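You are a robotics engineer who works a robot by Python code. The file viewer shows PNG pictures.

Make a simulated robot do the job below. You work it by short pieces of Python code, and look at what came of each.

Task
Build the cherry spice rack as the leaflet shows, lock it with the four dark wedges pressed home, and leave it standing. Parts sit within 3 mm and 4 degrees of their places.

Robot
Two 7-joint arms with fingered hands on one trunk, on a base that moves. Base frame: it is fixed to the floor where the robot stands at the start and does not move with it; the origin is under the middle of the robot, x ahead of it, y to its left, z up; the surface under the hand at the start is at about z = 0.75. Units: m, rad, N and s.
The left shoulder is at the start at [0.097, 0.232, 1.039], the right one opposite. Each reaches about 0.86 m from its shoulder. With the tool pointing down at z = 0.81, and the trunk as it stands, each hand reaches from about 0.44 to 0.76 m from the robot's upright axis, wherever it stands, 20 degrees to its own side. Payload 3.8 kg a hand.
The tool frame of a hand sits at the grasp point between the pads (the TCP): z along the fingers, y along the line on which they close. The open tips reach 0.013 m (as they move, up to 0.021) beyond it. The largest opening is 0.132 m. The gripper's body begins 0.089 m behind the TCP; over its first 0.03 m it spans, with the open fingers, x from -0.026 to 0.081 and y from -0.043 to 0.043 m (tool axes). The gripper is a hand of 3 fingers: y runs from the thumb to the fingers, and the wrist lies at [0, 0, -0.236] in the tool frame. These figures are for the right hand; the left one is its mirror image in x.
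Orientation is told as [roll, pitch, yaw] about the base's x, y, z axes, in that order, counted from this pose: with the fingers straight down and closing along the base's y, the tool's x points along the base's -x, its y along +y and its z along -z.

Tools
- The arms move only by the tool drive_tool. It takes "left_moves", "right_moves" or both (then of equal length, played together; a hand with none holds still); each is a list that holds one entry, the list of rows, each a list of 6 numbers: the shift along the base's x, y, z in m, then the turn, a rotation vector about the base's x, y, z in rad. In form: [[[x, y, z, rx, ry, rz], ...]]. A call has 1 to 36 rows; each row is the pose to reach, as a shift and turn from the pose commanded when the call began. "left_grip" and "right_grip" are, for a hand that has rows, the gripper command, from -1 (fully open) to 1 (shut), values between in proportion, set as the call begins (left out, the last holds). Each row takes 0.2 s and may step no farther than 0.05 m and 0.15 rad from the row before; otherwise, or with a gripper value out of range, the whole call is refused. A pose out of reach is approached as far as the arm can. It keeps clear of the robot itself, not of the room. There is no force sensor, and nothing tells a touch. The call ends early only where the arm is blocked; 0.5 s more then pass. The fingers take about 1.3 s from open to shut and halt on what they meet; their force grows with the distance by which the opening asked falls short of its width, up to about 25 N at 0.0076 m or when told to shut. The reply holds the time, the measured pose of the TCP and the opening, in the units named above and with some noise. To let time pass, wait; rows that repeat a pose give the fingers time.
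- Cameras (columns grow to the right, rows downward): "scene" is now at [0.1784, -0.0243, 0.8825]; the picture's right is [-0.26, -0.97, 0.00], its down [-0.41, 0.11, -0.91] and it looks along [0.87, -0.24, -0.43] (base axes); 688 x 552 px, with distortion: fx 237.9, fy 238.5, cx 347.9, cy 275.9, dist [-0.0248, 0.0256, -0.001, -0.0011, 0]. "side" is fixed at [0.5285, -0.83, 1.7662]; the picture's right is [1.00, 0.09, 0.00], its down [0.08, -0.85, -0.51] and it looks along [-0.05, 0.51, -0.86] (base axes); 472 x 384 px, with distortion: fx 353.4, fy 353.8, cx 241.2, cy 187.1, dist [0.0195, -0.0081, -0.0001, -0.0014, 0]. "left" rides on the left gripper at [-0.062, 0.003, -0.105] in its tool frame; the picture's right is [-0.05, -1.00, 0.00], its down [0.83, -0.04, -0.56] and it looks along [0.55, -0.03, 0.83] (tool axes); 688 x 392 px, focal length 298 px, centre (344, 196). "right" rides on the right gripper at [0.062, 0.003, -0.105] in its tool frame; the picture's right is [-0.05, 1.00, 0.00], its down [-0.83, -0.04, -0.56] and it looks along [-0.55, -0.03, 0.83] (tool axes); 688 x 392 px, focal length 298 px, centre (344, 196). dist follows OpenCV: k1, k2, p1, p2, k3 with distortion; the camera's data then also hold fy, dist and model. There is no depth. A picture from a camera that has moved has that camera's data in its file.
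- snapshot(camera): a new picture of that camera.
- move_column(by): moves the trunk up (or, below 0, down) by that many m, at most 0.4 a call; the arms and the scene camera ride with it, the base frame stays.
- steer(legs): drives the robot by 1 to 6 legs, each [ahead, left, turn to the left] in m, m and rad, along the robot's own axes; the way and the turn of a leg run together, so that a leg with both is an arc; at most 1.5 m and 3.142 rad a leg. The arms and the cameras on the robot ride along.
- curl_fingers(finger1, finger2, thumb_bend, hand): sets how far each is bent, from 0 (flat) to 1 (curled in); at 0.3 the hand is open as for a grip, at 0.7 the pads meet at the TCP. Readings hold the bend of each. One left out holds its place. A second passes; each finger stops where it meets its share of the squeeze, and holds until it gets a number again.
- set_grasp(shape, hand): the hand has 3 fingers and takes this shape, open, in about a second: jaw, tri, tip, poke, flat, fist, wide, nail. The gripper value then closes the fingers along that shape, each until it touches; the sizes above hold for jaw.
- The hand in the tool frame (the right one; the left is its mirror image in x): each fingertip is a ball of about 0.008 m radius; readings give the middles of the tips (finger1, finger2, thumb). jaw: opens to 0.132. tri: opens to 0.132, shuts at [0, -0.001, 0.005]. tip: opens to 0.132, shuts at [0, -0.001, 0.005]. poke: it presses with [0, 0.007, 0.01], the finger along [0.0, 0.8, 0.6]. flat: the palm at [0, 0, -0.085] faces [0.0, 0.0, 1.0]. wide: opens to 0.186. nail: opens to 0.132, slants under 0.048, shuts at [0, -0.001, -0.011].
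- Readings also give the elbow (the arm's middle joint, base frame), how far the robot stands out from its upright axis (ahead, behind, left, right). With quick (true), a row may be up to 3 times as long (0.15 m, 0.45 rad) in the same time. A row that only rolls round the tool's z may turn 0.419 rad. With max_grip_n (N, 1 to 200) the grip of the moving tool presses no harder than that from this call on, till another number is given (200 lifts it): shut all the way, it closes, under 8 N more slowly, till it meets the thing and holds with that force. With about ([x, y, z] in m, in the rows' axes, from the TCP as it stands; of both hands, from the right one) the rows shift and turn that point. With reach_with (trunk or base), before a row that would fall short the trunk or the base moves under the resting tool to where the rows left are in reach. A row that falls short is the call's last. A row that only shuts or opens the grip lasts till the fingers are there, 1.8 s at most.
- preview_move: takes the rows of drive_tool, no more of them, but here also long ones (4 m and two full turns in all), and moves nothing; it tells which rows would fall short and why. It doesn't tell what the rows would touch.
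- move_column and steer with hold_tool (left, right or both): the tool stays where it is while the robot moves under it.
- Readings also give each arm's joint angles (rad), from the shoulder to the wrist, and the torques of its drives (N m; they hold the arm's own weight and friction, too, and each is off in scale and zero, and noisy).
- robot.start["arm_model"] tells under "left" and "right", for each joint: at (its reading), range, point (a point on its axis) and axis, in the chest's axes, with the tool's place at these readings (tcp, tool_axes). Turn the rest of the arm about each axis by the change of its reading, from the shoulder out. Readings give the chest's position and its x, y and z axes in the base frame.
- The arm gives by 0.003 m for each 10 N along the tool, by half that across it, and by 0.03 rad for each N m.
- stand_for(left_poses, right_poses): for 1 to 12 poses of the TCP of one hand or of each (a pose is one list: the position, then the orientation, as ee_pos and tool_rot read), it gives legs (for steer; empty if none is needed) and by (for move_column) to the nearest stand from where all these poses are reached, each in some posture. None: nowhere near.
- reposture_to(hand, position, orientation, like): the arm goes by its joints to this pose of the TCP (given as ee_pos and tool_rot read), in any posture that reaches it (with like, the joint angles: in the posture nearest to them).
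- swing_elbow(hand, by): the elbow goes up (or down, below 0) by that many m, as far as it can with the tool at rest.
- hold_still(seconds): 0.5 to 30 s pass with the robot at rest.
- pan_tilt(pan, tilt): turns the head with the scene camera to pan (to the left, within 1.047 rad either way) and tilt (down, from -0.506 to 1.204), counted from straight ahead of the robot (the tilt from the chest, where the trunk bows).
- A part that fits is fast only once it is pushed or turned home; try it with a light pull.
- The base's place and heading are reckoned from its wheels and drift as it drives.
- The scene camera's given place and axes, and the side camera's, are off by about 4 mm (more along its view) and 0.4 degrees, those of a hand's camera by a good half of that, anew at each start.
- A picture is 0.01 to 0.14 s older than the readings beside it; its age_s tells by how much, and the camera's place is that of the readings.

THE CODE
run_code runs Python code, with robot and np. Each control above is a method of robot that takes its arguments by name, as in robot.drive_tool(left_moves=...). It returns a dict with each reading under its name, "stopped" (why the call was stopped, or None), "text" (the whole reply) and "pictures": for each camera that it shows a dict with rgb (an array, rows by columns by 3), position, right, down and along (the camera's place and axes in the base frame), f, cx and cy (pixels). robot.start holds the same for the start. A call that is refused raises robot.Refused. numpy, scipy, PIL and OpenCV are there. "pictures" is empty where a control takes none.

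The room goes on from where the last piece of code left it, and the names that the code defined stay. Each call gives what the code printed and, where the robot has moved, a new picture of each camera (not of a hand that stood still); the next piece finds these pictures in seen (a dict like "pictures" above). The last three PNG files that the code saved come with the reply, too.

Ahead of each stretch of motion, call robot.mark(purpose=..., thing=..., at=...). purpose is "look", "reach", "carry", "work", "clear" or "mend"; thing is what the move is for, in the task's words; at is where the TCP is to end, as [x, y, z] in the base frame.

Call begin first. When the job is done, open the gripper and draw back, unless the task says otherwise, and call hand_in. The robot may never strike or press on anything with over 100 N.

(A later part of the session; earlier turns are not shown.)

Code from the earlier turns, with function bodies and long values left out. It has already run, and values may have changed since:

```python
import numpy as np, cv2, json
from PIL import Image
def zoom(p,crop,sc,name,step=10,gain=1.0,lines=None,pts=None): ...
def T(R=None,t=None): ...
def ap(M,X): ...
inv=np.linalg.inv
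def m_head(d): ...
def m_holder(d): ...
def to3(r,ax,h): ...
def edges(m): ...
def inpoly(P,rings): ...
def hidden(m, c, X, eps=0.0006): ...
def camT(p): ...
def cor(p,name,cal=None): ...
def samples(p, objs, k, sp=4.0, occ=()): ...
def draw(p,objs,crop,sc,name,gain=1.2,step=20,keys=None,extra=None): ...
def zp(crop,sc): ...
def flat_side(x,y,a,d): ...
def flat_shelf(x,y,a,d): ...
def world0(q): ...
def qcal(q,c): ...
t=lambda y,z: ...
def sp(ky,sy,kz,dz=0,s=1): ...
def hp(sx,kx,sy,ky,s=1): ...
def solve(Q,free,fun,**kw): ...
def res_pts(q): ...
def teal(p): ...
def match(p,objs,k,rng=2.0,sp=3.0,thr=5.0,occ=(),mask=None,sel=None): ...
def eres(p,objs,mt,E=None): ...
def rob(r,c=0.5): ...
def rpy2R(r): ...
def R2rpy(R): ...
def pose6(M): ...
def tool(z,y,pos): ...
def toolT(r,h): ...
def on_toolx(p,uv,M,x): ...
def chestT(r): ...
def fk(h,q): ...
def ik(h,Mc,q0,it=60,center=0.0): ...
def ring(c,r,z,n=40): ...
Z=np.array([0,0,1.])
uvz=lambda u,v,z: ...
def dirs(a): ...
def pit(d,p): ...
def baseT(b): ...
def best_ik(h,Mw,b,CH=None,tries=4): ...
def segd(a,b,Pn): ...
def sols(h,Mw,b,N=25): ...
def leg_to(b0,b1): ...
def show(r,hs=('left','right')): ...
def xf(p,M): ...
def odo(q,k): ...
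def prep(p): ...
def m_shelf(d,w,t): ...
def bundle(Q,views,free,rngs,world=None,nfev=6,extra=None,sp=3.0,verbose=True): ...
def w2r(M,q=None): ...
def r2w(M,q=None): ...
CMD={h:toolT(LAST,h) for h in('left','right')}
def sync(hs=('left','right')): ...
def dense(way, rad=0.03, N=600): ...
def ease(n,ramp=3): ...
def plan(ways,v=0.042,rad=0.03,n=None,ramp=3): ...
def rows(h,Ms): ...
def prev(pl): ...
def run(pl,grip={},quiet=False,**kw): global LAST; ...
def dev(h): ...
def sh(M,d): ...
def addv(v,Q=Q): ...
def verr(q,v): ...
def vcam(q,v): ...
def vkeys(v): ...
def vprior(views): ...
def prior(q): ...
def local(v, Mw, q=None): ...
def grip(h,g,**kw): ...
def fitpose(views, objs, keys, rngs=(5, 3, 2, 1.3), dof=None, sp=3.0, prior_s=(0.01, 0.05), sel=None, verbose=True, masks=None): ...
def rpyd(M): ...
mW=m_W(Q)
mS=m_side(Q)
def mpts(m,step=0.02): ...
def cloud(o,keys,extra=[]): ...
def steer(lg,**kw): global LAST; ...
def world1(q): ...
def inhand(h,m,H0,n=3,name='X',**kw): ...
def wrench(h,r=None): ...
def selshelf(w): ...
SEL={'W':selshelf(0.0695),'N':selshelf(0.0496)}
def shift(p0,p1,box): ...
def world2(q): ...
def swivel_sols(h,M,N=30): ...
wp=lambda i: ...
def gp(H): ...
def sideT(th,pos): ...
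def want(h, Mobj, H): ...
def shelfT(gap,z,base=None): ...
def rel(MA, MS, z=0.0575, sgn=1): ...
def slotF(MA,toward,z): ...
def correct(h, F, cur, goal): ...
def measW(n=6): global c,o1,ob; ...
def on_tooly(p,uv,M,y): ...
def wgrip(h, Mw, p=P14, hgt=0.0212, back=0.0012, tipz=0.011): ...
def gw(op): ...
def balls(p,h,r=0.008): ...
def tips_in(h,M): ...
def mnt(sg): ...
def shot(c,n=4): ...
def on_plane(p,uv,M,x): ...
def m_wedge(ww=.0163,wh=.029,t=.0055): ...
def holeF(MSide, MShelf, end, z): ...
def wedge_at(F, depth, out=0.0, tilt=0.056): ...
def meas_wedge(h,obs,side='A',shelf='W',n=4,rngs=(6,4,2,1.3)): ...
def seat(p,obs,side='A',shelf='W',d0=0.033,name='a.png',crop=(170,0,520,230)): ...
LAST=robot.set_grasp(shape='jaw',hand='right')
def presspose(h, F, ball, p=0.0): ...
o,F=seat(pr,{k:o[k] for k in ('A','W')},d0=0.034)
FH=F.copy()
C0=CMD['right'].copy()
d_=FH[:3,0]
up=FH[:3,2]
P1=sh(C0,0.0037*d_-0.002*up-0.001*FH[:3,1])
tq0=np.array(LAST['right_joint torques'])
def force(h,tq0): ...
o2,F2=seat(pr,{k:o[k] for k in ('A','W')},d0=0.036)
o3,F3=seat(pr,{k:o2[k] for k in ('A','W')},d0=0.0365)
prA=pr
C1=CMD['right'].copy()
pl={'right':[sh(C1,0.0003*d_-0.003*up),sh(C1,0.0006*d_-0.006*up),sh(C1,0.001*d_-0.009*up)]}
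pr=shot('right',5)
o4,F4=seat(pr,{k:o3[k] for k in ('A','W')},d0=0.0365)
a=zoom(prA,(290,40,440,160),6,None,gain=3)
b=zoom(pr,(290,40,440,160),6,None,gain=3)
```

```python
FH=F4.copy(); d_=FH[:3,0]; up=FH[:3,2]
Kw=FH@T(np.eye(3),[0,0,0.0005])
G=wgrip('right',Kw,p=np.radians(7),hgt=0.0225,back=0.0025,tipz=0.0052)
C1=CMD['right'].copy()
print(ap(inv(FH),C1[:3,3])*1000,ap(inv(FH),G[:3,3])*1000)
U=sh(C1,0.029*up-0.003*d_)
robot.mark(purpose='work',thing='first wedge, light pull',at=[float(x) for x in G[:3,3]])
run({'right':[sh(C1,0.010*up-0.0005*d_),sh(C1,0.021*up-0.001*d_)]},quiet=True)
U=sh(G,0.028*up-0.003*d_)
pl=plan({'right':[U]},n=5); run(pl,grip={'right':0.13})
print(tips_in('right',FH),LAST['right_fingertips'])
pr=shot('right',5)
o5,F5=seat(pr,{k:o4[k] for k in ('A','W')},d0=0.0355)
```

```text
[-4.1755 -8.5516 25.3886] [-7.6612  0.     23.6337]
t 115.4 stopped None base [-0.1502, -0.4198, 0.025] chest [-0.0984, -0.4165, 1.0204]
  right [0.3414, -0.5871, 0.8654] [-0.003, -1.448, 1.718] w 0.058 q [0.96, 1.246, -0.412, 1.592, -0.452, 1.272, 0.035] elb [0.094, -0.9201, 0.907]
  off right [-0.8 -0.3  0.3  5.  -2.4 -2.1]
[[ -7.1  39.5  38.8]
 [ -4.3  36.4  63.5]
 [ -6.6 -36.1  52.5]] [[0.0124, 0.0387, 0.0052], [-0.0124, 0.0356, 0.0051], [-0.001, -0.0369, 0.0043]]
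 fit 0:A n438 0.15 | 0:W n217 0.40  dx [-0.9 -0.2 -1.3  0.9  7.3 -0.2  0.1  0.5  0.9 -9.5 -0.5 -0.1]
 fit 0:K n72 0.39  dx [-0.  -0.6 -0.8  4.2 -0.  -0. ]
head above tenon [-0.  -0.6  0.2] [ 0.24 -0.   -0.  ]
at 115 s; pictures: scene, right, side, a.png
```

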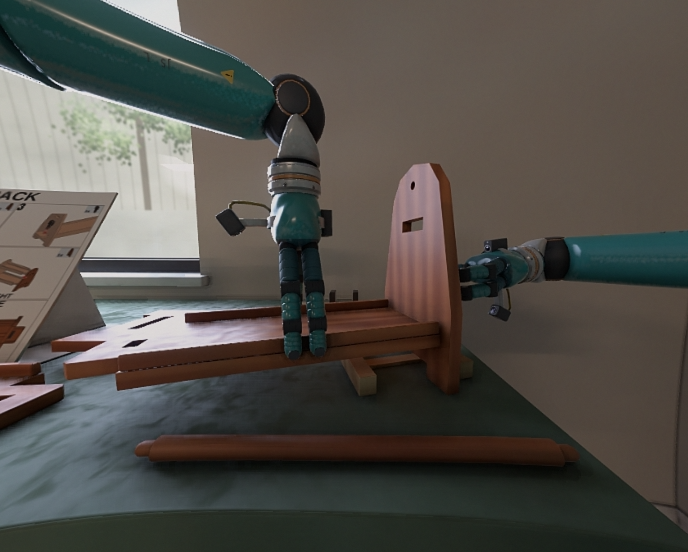

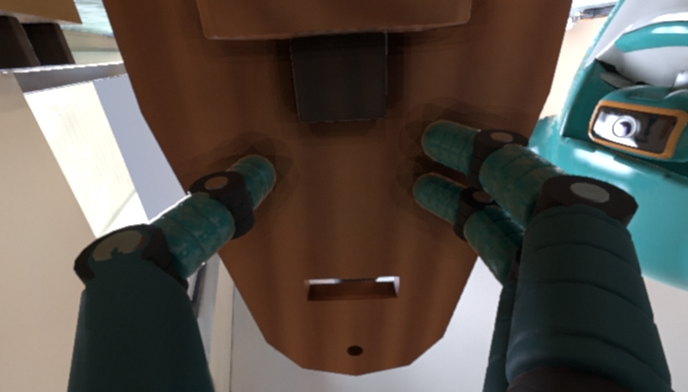

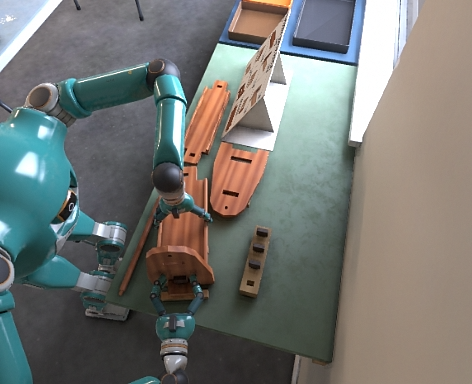

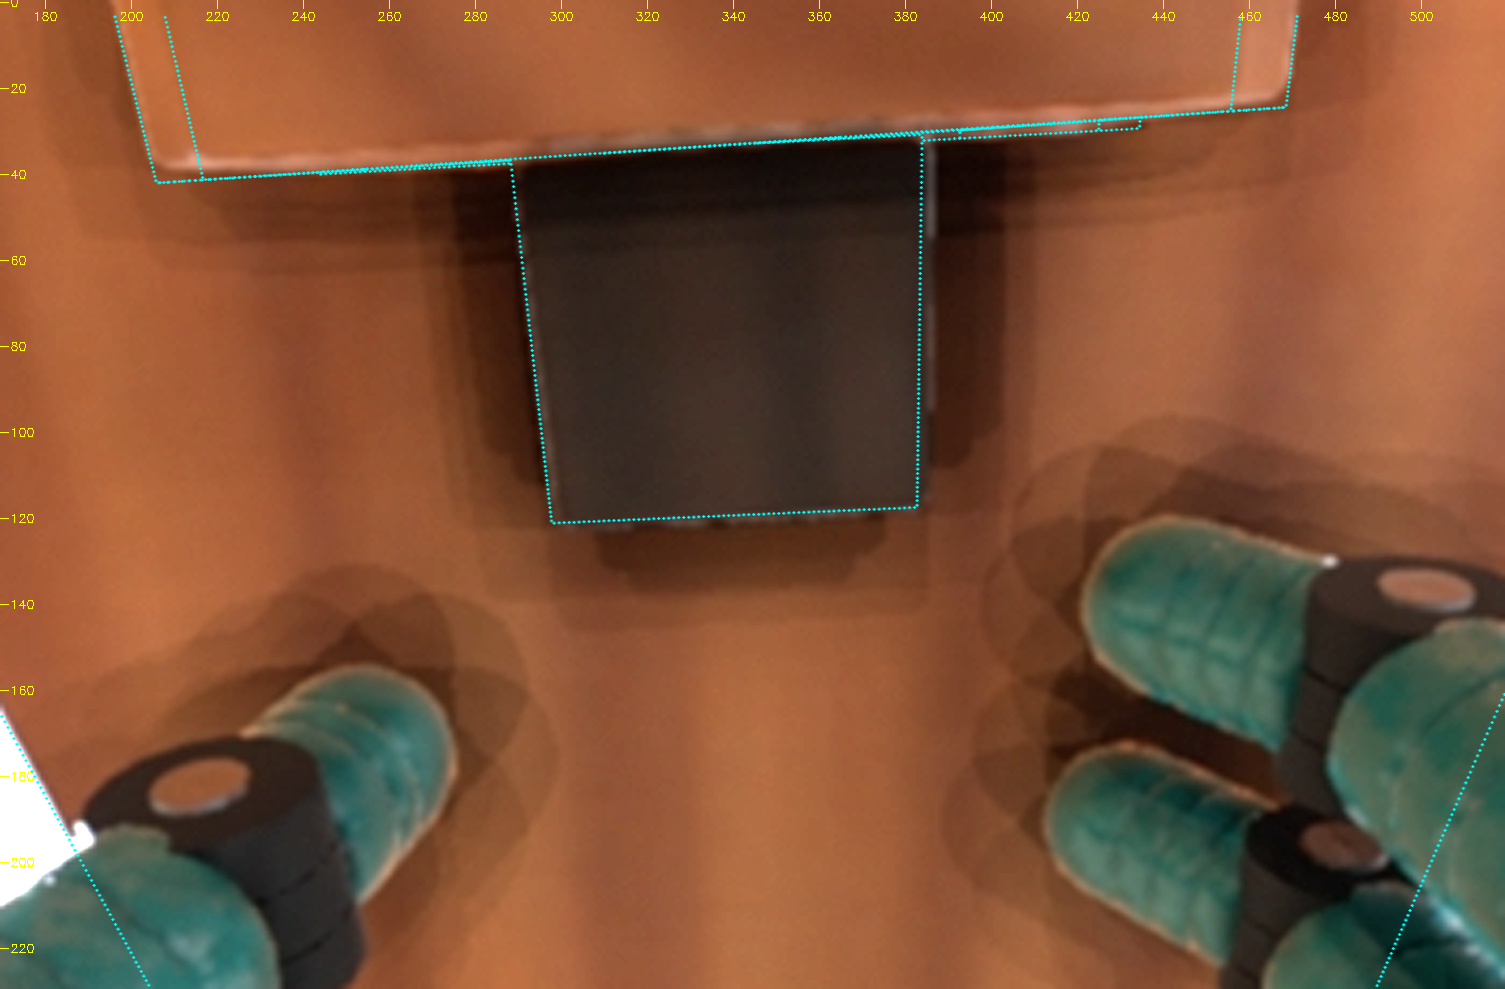

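```python
FH=F5.copy(); d_=FH[:3,0]; up=FH[:3,2]
G=sh(CMD['right'],-0.027*up+0.0028*d_-0.0005*FH[:3,1])
run(plan({'right':[G]},n=4),quiet=True)
grip('right',1,max_grip_n=12)
print(tips_in('right',FH))
tq0=np.array(LAST['right_joint torques']); z0=LAST['right_ee_pos'][2]
p0=shot('right',4)
run({'right':[sh(G,0.002*up),sh(G,0.004*up),sh(G,0.005*up)]})
print('force',force('right',tq0),'rise',LAST['right_ee_pos'][2]-z0,tips_in('right',FH),'left',dev('left'))
pr=shot('right',4)
a=zoom(p0,(200,20,500,240),3,None,gain=3); b=zoom(pr,(200,20,500,240),3,None,gain=3); Image.fromarray(np.hstack([a,b])).save('b.png')
```

```text
t 118.5 stopped None base [-0.1501, -0.4198, 0.025] chest [-0.0982, -0.4165, 1.0204]
  right [0.3432, -0.5841, 0.8393] [0.015, -1.449, 1.703] w 0.0308 q [0.948, 1.203, -0.438, 1.555, -0.482, 1.281, -0.009] elb [0.0953, -0.9181, 0.8927]
  off right [ 1.  -0.2  1.2  5.7 -0.1  0.8]
  tips [[0.0127, 0.0239, 0.0058], [-0.0116, 0.0247, 0.0027], [0.0001, -0.0217, 0.0037]] [0.6, 0.6, 0.62]
[[ -3.8  21.8  11.7]
 [ -3.8  22.6  36.2]
 [ -4.2 -23.8  24.5]]
t 119.6 stopped None base [-0.1502, -0.4198, 0.025] chest [-0.0982, -0.4166, 1.0204]
  right [0.3436, -0.5835, 0.8439] [0.02, -1.444, 1.698] w 0.0308 q [0.951, 1.21, -0.435, 1.562, -0.478, 1.278, 0.002] elb [0.0981, -0.916, 0.8945]
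  off right [ 1.4  0.4  0.8  0.6 -0.1  0.7]
force [-0.1  0.1  2.9] rise 0.0045999999999999375 [[ -4.5  21.6  17. ]
 [ -3.7  21.5  41.6]
 [ -3.7 -24.3  29. ]] left [-1.1 -0.9  0.3 -0.3  1.5 -1.4]
at 120 s; pictures: scene, right, side, b.png
```

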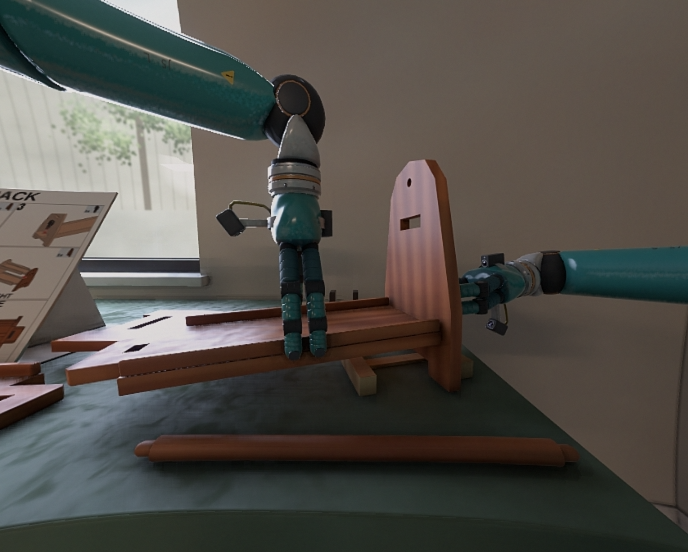

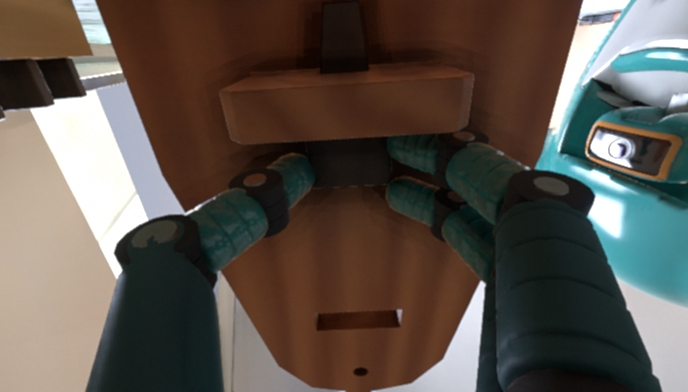

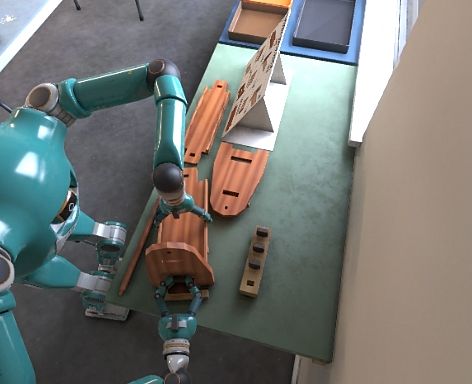

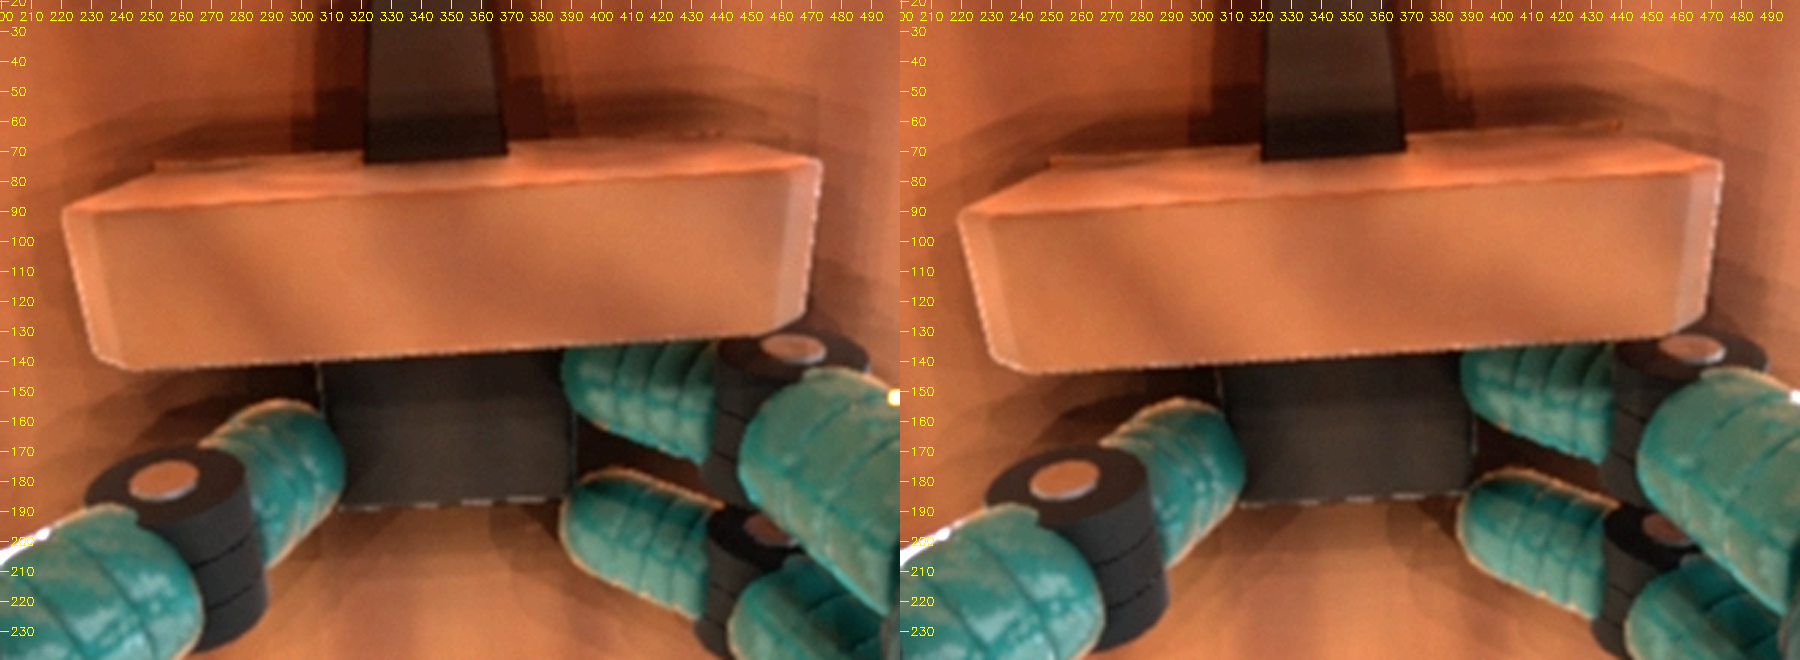

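```python
robot.mark(purpose='clear',thing='first wedge',at=[float(x) for x in G[:3,3]])
run({'right':[sh(G,0.002*up),sh(G,-0.0005*up)]},quiet=True)
MA=o5['A'][1].copy()
dA=FH[:3,0].copy(); dA[2]=0; dA/=np.linalg.norm(dA)
GA=tool(pit(dA,np.radians(3)),np.cross(Z,dA),ap(MA,[0,0,0.152])+0.0*dA)
PA=sh(GA,-0.036*dA)
run({'right':[CMD['right'].copy()]},grip={'right':0.1},quiet=True,max_grip_n=200)
print(LAST['right_grip_width'])
pl=plan({'right':[sh(CMD['right'],-0.012*dA+0.012*Z),PA]},n=7,rad=0.012); prev(pl)
robot.mark(purpose='reach',thing='first side',at=[float(x) for x in GA[:3,3]])
run(pl,grip={'right':-1})
LAST=robot.set_grasp(shape='wide',hand='right'); print(LAST['right_fingertips'],LAST['right_grip_width'])
pr=shot('right',4); pc=shot('scene',4)
ob={'A':(mS,MA),'W':(mW,o5['W'][1])}
o6=fitpose([pr],ob,['A'],rngs=(8,5,3,1.5),dof=[[.004,.004,.004,.01,.02,.01]])
draw(pr,o6,(0,0,688,392),2.2,'a.png',gain=2,keys=['A'])
print(tips_in('right',o6['A'][1]),o6['A'][1][:3,3],o6['A'][1][:3,2])
```

```text
0.0601
7 rows: every row is in reach
right fingertips at the last pose, as now bent (base frame): [[0.305, -0.599, 0.889], [0.305, -0.598, 0.913], [0.382, -0.588, 0.901]]
t 123.7 stopped None base [-0.1502, -0.4198, 0.025] chest [-0.0984, -0.4166, 1.0204]
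  right [0.3431, -0.6001, 0.9018] [-0.068, -1.518, 1.781] w 0.1318 q [0.949, 1.264, -0.351, 1.587, -0.374, 1.306, 0.052] elb [0.0917, -0.9298, 0.9102]
  off right [-0.2 -2.5  0.4  0.2 -3.6 -3.9]
[[0.0119, 0.1009, -0.0115], [-0.0124, 0.1003, -0.012], [-0.0003, -0.1023, -0.0149]] 0.1847
 fit 0:A n389 0.11  dx [  2.8   1.    0.4  -0.2 -14.6  -0.9]
[[  50.2 -101.9  139.6]
 [  49.8 -101.4  163.9]
 [  52.3  101.3  153. ]] [ 0.3391 -0.5644  0.7498] [0.0002 0.0127 0.9999]
at 125 s; pictures: scene, right, side, a.png
```

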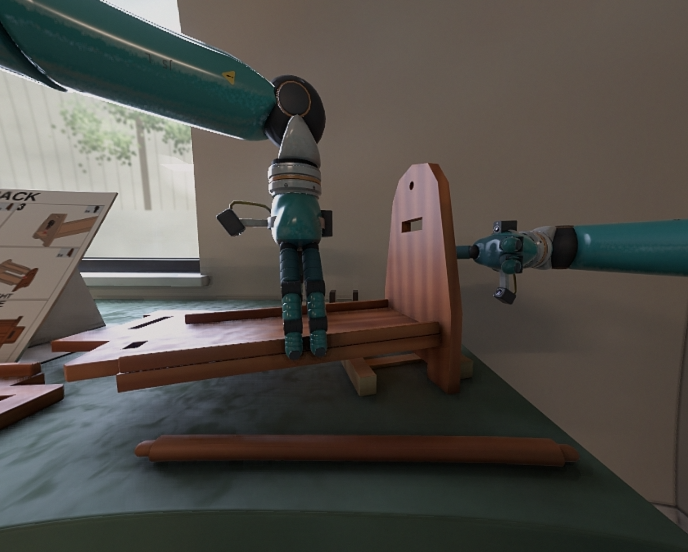

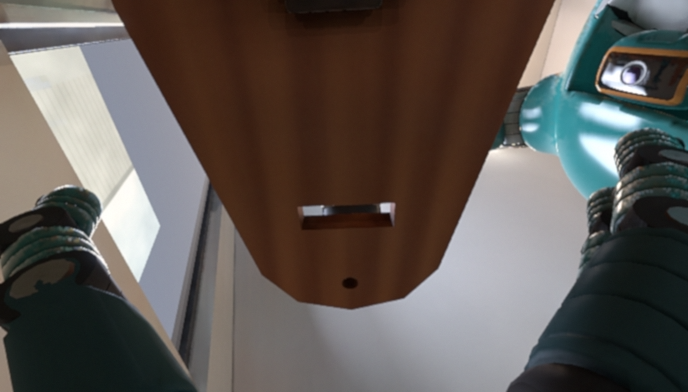

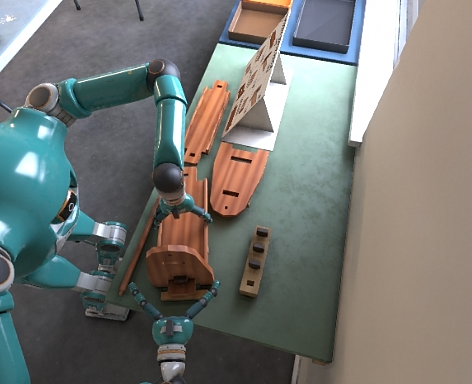

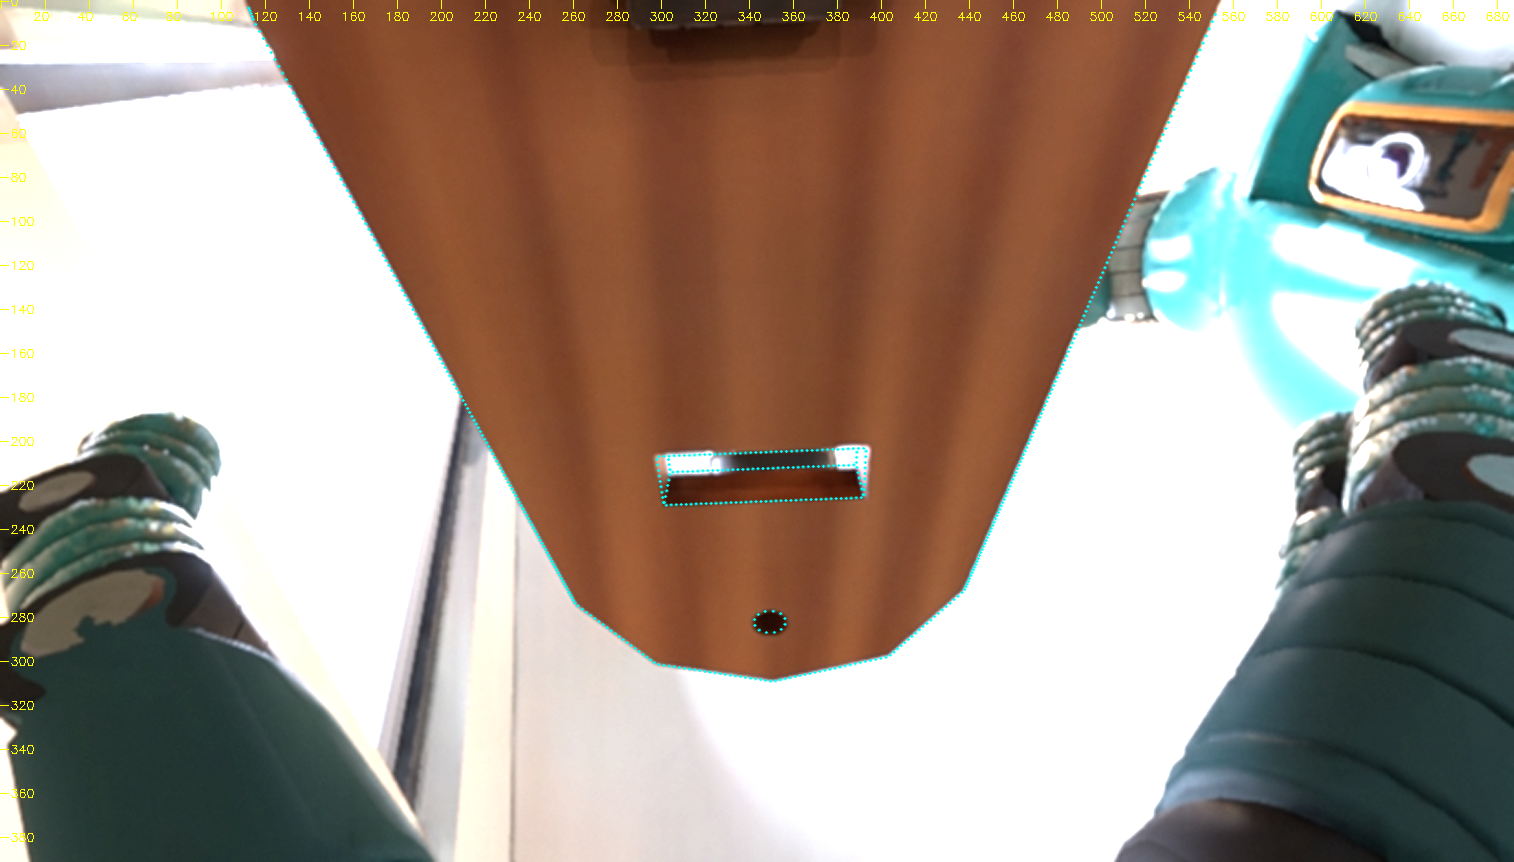

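```python
MA=o6['A'][1].copy()
GA=sh(CMD['right'],0.037*dA)
run(plan({'right':[GA]},n=5),grip={'right':gw(0.168)},quiet=True)
print(tips_in('right',MA))
grip('right',1)
LAST=robot.hold_still(seconds=0.6); print(LAST['right_grip_width'],LAST['right_fingertips'],dev('right'))
pr=shot('right',4); pc=shot('scene',4)
o6=fitpose([pr],{'A':(mS,MA)},['A'],rngs=(8,5,3,1.5),dof=[[.004,.004,.004,.01,.02,.01]])
print(tips_in('right',o6['A'][1]),o6['A'][1][:3,3],o6['A'][1][:3,2])
o1=measW()
draw(pc,o1,(20,120,600,440),2.7,'a.png',gain=1.5)
```

```text
[[  7.9 -92.7 141.8]
 [  7.  -93.7 165.8]
 [  7.2  92.3 154.8]]
t 127.4 stopped None base [-0.1502, -0.4198, 0.025] chest [-0.0985, -0.4165, 1.0204]
  right [0.3379, -0.5627, 0.9036] [-0.047, -1.519, 1.762] w 0.1449 q [0.974, 1.234, -0.38, 1.67, -0.408, 1.204, 0.089] elb [0.1005, -0.9194, 0.906]
  off right [ 0.  -1.7  2.2  1.  -2.3 -2. ]
  tips [[0.0129, 0.0807, 0.0012], [-0.0123, 0.0764, 0.004], [-0.0003, -0.0848, -0.0012]] [0.24, 0.28, 0.2]
0.138 [[0.0122, 0.0777, 0.0021], [-0.0119, 0.0736, 0.0048], [0.0002, -0.0824, -0.0002]] [ 0.5 -1.9  2.7  3.1 -2.7 -1.9]
 fit 0:A n420 0.14  dx [ -1.    1.5   1.5  -0.  -15.5   5.3]
[[  1.9 -79.9 140.1]
 [ -1.4 -76.  164.2]
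 [  3.9  80.1 153. ]] [ 0.3404 -0.5632  0.7513] [-0.0019  0.0281  0.9996]
 fit 0:A n242 0.20 | 0:W n543 0.28  dx [ -1.3   0.5   1.4  -4.9 -10.8   5.3  -0.8  -0.8  -0.5  -0.1  10.2   2. ]
scene [-55.8  -0.2  -1.2   5.1  -9.6   7.9] [ 0.3394 -0.563   0.7512] [0.0036 0.0241 0.9997]
at 128 s; pictures: scene, right, side, a.png
```

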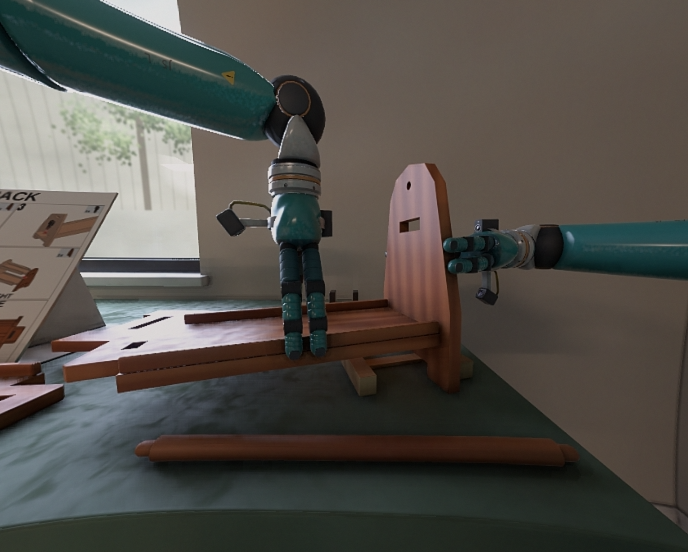

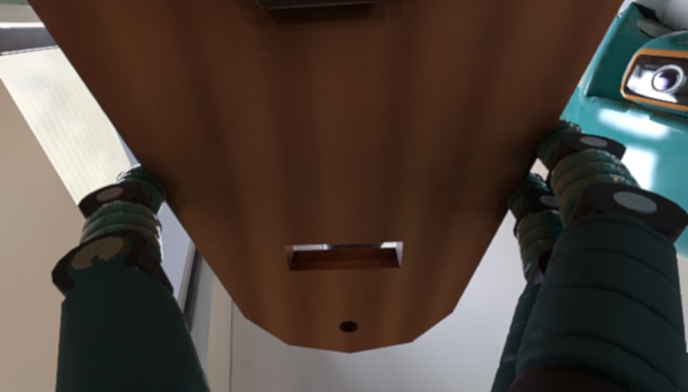

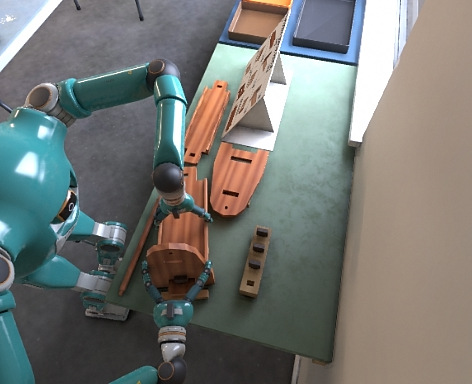

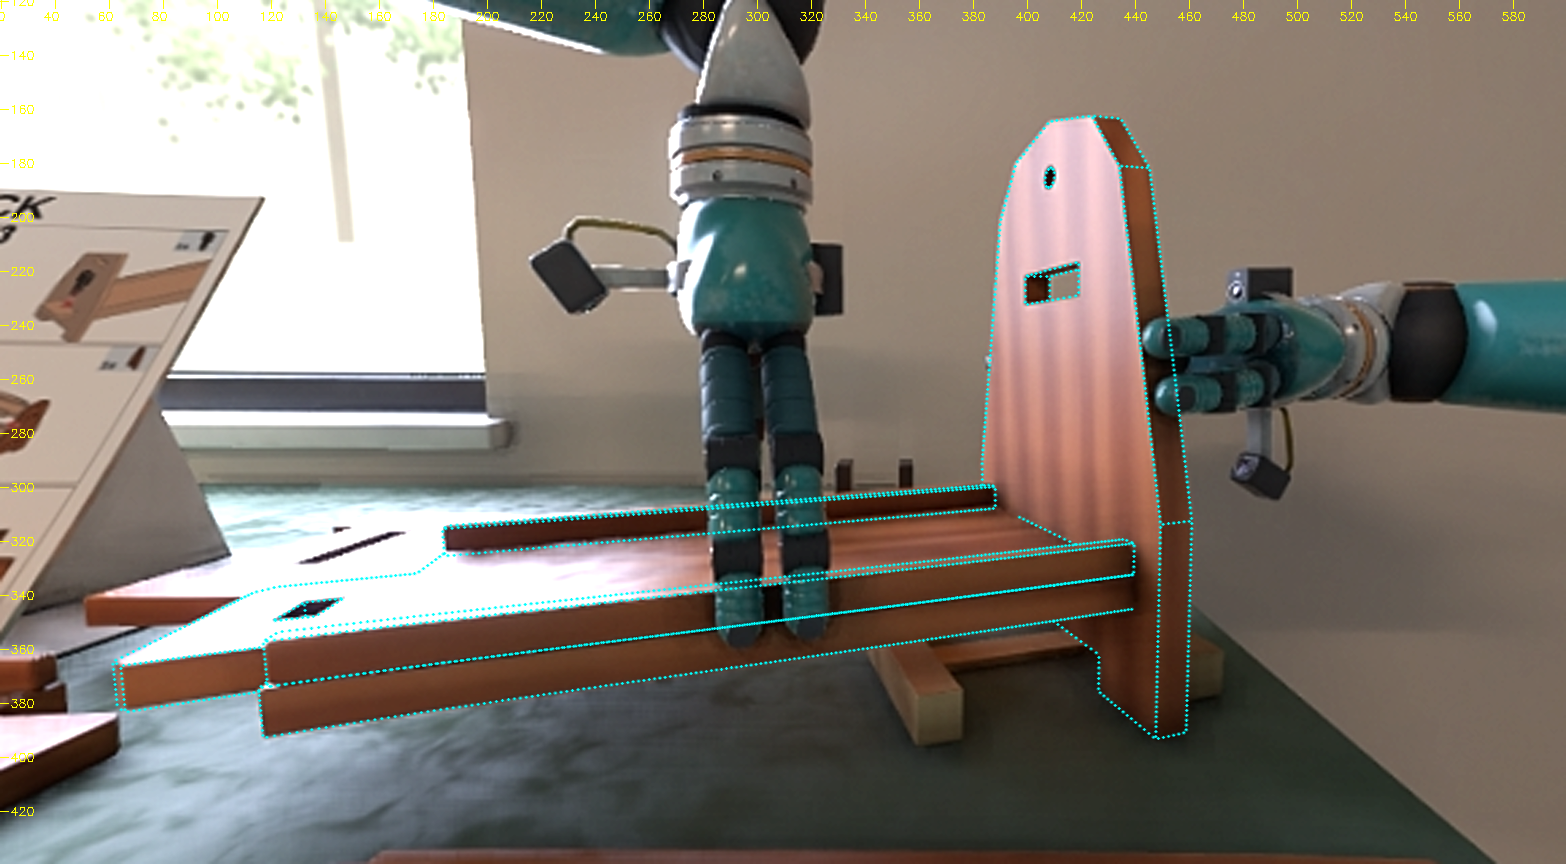

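```python
robot.mark(purpose='mend',thing='grip on the first side',at=[float(x) for x in GA[:3,3]])
run({'right':[CMD['right'].copy()]},grip={'right':gw(0.156)},quiet=True); print(LAST['right_grip_width'])
GA=sh(CMD['right'],0.0055*dA-0.0025*CMD['right'][:3,1])
run({'right':[sh(CMD['right'],0.003*dA-0.001*CMD['right'][:3,1]),GA]},quiet=True)
grip('right',1)
LAST=robot.hold_still(seconds=0.6); print(LAST['right_grip_width'],LAST['right_fingertips'],dev('right'))
pr=shot('right',4); pc=shot('scene',4)
o6=fitpose([pr],{'A':(mS,o6['A'][1])},['A'],rngs=(8,5,3,1.5),dof=[[.004,.004,.004,.01,.02,.01]])
print(tips_in('right',o6['A'][1]),o6['A'][1][:3,3],o6['A'][1][:3,2])
MA=o6['A'][1].copy()
o1=measW()
draw(pc,o1,(20,120,600,440),2.7,'a.png',gain=1.5)
```

```text
0.1564
t 131.0 stopped None base [-0.1501, -0.4198, 0.025] chest [-0.0984, -0.4164, 1.0204]
  right [0.3387, -0.5572, 0.9028] [-0.06, -1.518, 1.774] w 0.1468 q [0.988, 1.22, -0.393, 1.67, -0.419, 1.19, 0.096] elb [0.1019, -0.915, 0.9014]
  off right [-0.8 -2.   1.4  0.1 -3.2 -2.9]
  tips [[0.0121, 0.0828, -0.0003], [-0.012, 0.0784, 0.0031], [0.0001, -0.0804, 0.0005]] [0.22, 0.27, 0.22]
0.1442 [[0.0127, 0.0821, 0.0005], [-0.0128, 0.0773, 0.0026], [0.0001, -0.0804, 0.0005]] [-0.8 -2.1  1.5  0.2 -3.6 -5.9]
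 fit 0:A n430 0.16  dx [ 1.4 -1.7  0.6 -0.4 -7.4  0.6]
[[ -2.8 -81.5 138. ]
 [ -5.3 -76.9 163.5]
 [ -2.3  80.9 151.5]] [ 0.3389 -0.5648  0.7519] [-0.0026  0.0354  0.9994]
 fit 0:A n243 0.17 | 0:W n546 0.29  dx [-0.9  1.2 -0.7  0.2  2.2  2.  -0.8 -1.  -0.6  0.5 11.   2.5]
scene [-55.3  -0.2  -1.6  10.4 -18.8   5.8] [ 0.34   -0.5638  0.7511] [-0.0025  0.0332  0.9994]
at 132 s; pictures: scene, right, side, a.png
```

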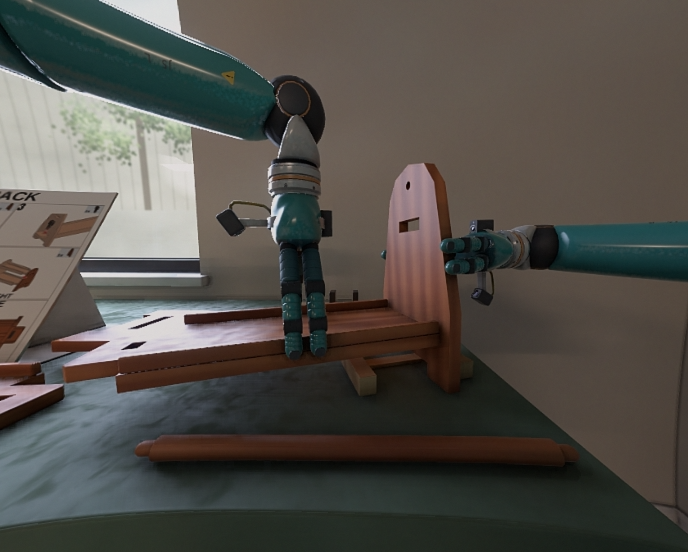

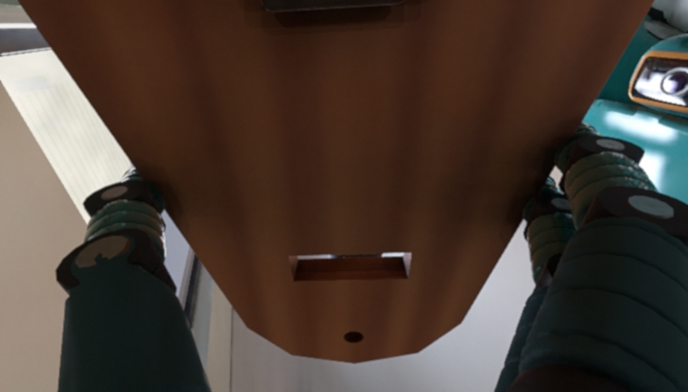

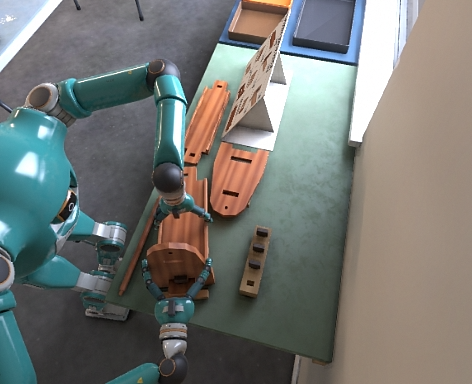

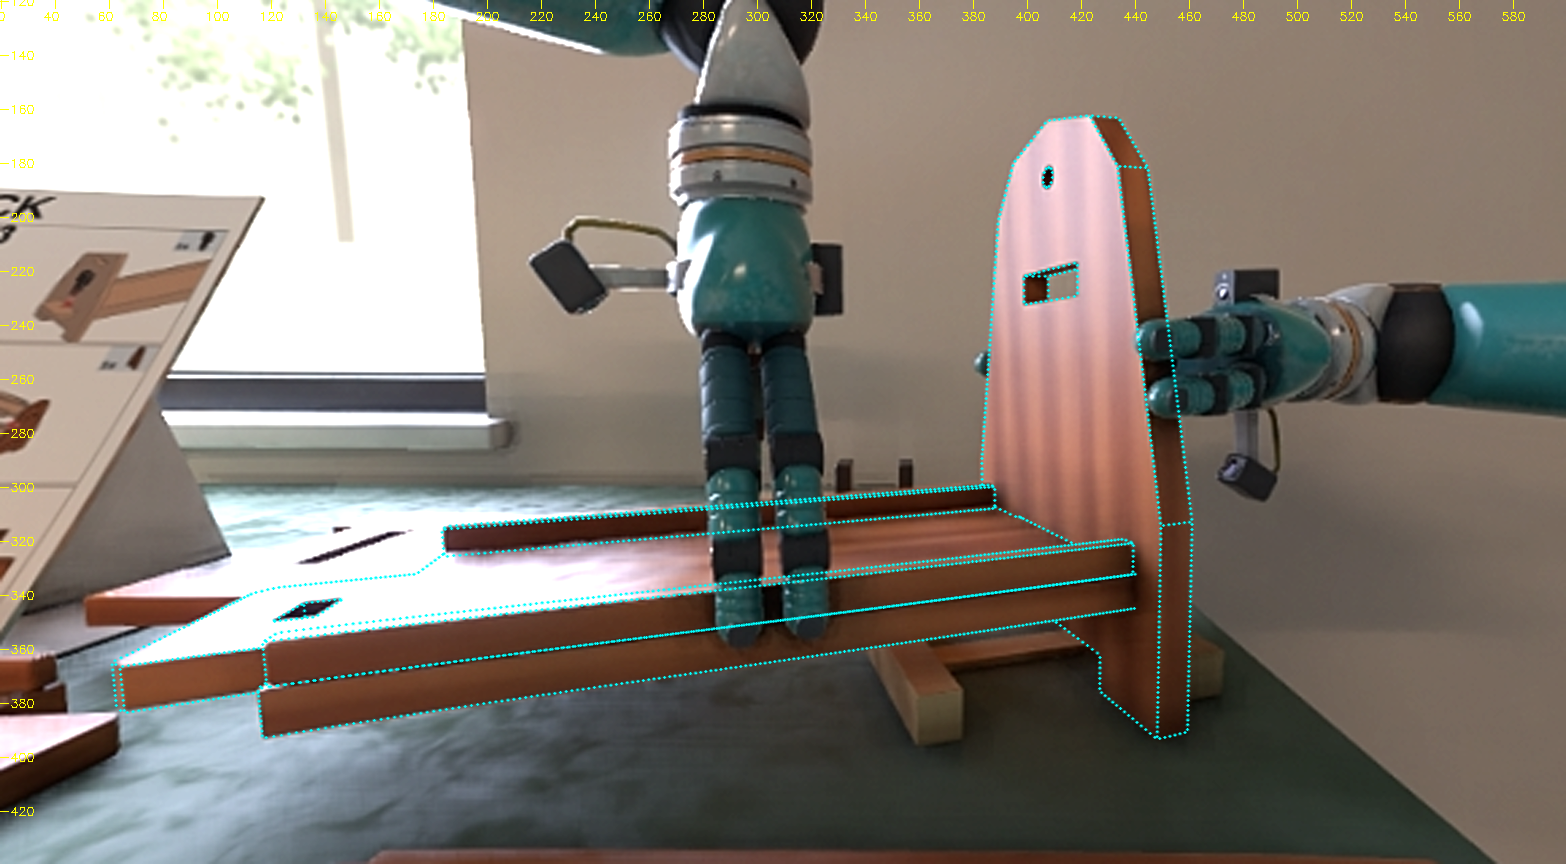

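```python
HA=inv(toolT(LAST,'right'))@MA
tqR0=np.array(LAST['right_joint torques']); tqL0=np.array(LAST['left_joint torques'])
C=CMD['right'].copy(); L=CMD['left'].copy()
robot.mark(purpose='work',thing='first side, held upright',at=[float(x) for x in sh(C,-0.007*dA-0.003*Z)[:3,3]])
run({'right':[sh(C,k*(-0.007*dA-0.003*Z)) for k in (0.3,0.7,1)],'left':[sh(L,k*(0.002*Z-0.002*dA)) for k in (0.3,0.7,1)]})
print('forces R',force('right',tqR0),'L',force('left',tqL0))
H,pr=inhand('right',mS,HA,rngs=(8,5,3,1.5),dof=[[.004,.004,.004,.01,.02,.01]])
MA=toolT(LAST,'right')@H; print(tips_in('right',MA),MA[:3,3],MA[:3,2])
o1=measW()
```

```text
t 132.6 stopped None base [-0.1501, -0.4198, 0.025] chest [-0.0987, -0.4162, 1.0212]
  right [0.3396, -0.5633, 0.9016] [-0.077, -1.522, 1.79] w 0.1442 q [0.986, 1.236, -0.405, 1.658, -0.396, 1.201, 0.072] elb [0.1021, -0.9176, 0.9062]
  left [0.3176, -0.4058, 0.8247] [-0.013, 0.013, 1.711] w 0.1351 q [2.264, 0.78, -1.506, 1.794, -1.386, 1.405, 1.6] elb [0.2491, -0.1129, 1.0996]
  off right [-1.  -1.2  3.2  4.2 -3.2 -3.9]
  off left [-0.1  0.2  1.8 -0.6  3.5  0.6]
forces R [ 0.6  0.6 -5. ] L [-2.   1.4 -0.5]
 fit 0:X n406 0.13  dx [-5.8  0.4 -0.7  1.4 39.   2.9]
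  slip [-5.8  0.4 -0.7  1.4 39.   2.9] w 0.1442 tips [[0.0127, 0.0821, 0.0005], [-0.0128, 0.0773, 0.0026], [0.0001, -0.0804, 0.0005]]
[[ -2.7 -81.7 138.8]
 [ -6.2 -77.  164.1]
 [ -2.2  80.7 152.1]] [ 0.3393 -0.5645  0.7497] [ 0.0021 -0.0074  1.    ]
 fit 0:A n243 0.19 | 0:W n526 0.29  dx [-0.5  0.8  1.1 -1.1 -0.5 -0.1 -1.2  0.3 -1.3 -2.1 -3.8  2.1]
scene [-54.9   2.   -0.    9.2   6.6  -4.7] [ 0.3401 -0.5639  0.7508] [ 0.0031 -0.0067  1.    ]
at 133 s; pictures: scene, right, side
```

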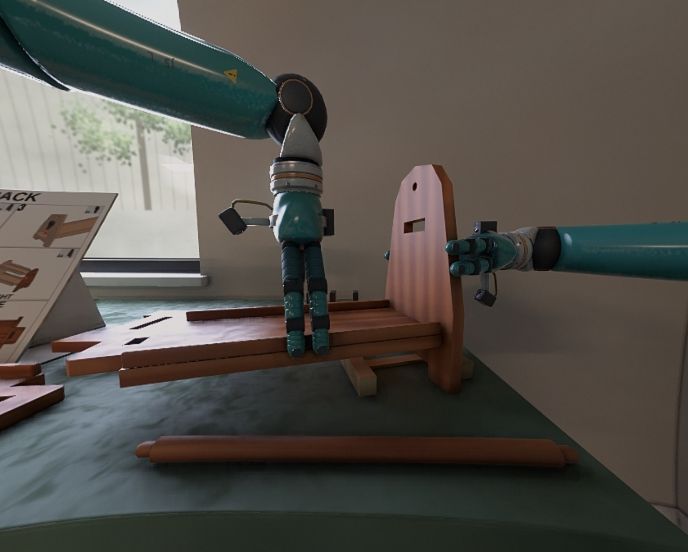

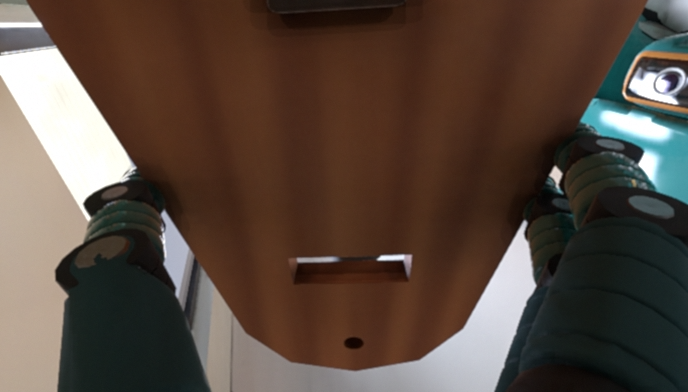

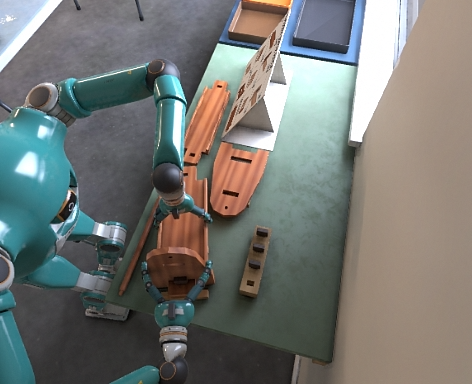

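```python
HA=H.copy(); C=CMD['right'].copy(); L=CMD['left'].copy()
robot.mark(purpose='clear',thing='wide shelf',at=[float(x) for x in L[:3,3]])
run({'right':[sh(C,-0.001*dA),sh(C,-0.002*dA),sh(C,-0.002*dA)],'left':[L,L,L]},grip={'left':gw(0.162)})
print('forces R',force('right',tqR0))
H,pr=inhand('right',mS,HA,rngs=(8,5,3,1.5),dof=[[.004,.004,.004,.01,.02,.01]])
MA=toolT(LAST,'right')@H; print(tips_in('right',MA),MA[:3,3],MA[:3,2])
def measS(obs,keys,n=6,rngs=(8,5,2.5,1.8,1.2),prior=(0.006,0.02),name='a.png',crop=(20,100,600,440),sc=2.7):
    c=shot('scene',n); o=fitpose([c],obs,keys,rngs=rngs,sel=SEL,prior_s=prior)
    if name: draw(c,o,crop,sc,name,gain=1.5)
    return o,c
oS,c=measS({'A':(mS,MA),'W':(mW,o1['W'][1])},['A','W'])
print(rel(oS['A'][1],oS['W'][1]),oS['A'][1][:3,3],oS['A'][1][:3,2],LAST['left_grip_width'])
```

```text
t 134.3 stopped None base [-0.1502, -0.4198, 0.025] chest [-0.099, -0.4158, 1.0212]
  right [0.3394, -0.5634, 0.9017] [-0.077, -1.522, 1.792] w 0.1441 q [0.986, 1.236, -0.405, 1.656, -0.396, 1.203, 0.072] elb [0.1021, -0.9176, 0.9062]
  left [0.3178, -0.4058, 0.8224] [-0.014, 0.016, 1.708] w 0.1631 q [2.26, 0.778, -1.506, 1.791, -1.388, 1.405, 1.595] elb [0.2479, -0.1122, 1.0987]
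  off right [-1.4  0.7  3.3  4.2 -3.2 -1.9]
  off left [ 0.1  0.2 -0.5 -3.4  2.1 -2.4]
forces R [ 0.  -5.6 -4.2]
 fit 0:X n407 0.15  dx [ 0.5  0.3 -0.2  0.7 -4.9  1.2]
  slip [ 0.5  0.3 -0.2  0.7 -4.9  1.2] w 0.1441 tips [[0.0127, 0.0821, 0.0005], [-0.0128, 0.0773, 0.0026], [0.0001, -0.0804, 0.0005]]
[[ -2.6 -81.9 139. ]
 [ -6.  -77.2 164.4]
 [ -1.9  80.5 152.3]] [ 0.3395 -0.5651  0.7496] [ 0.0007 -0.0026  1.    ]
 fit 0:A n238 0.18 | 0:W n549 0.28  dx [-0.5  1.1  1.2 -1.3 -1.3 -2.8 -0.2  0.1 -2.7  1.7 13.9  7.3]
[-54.8   0.9  -0.2  11.3  14.8   2.2] [ 0.3405 -0.5644  0.7508] [ 0.0018 -0.0011  1.    ] 0.1631
at 134 s; pictures: scene, left, side, a.png
```

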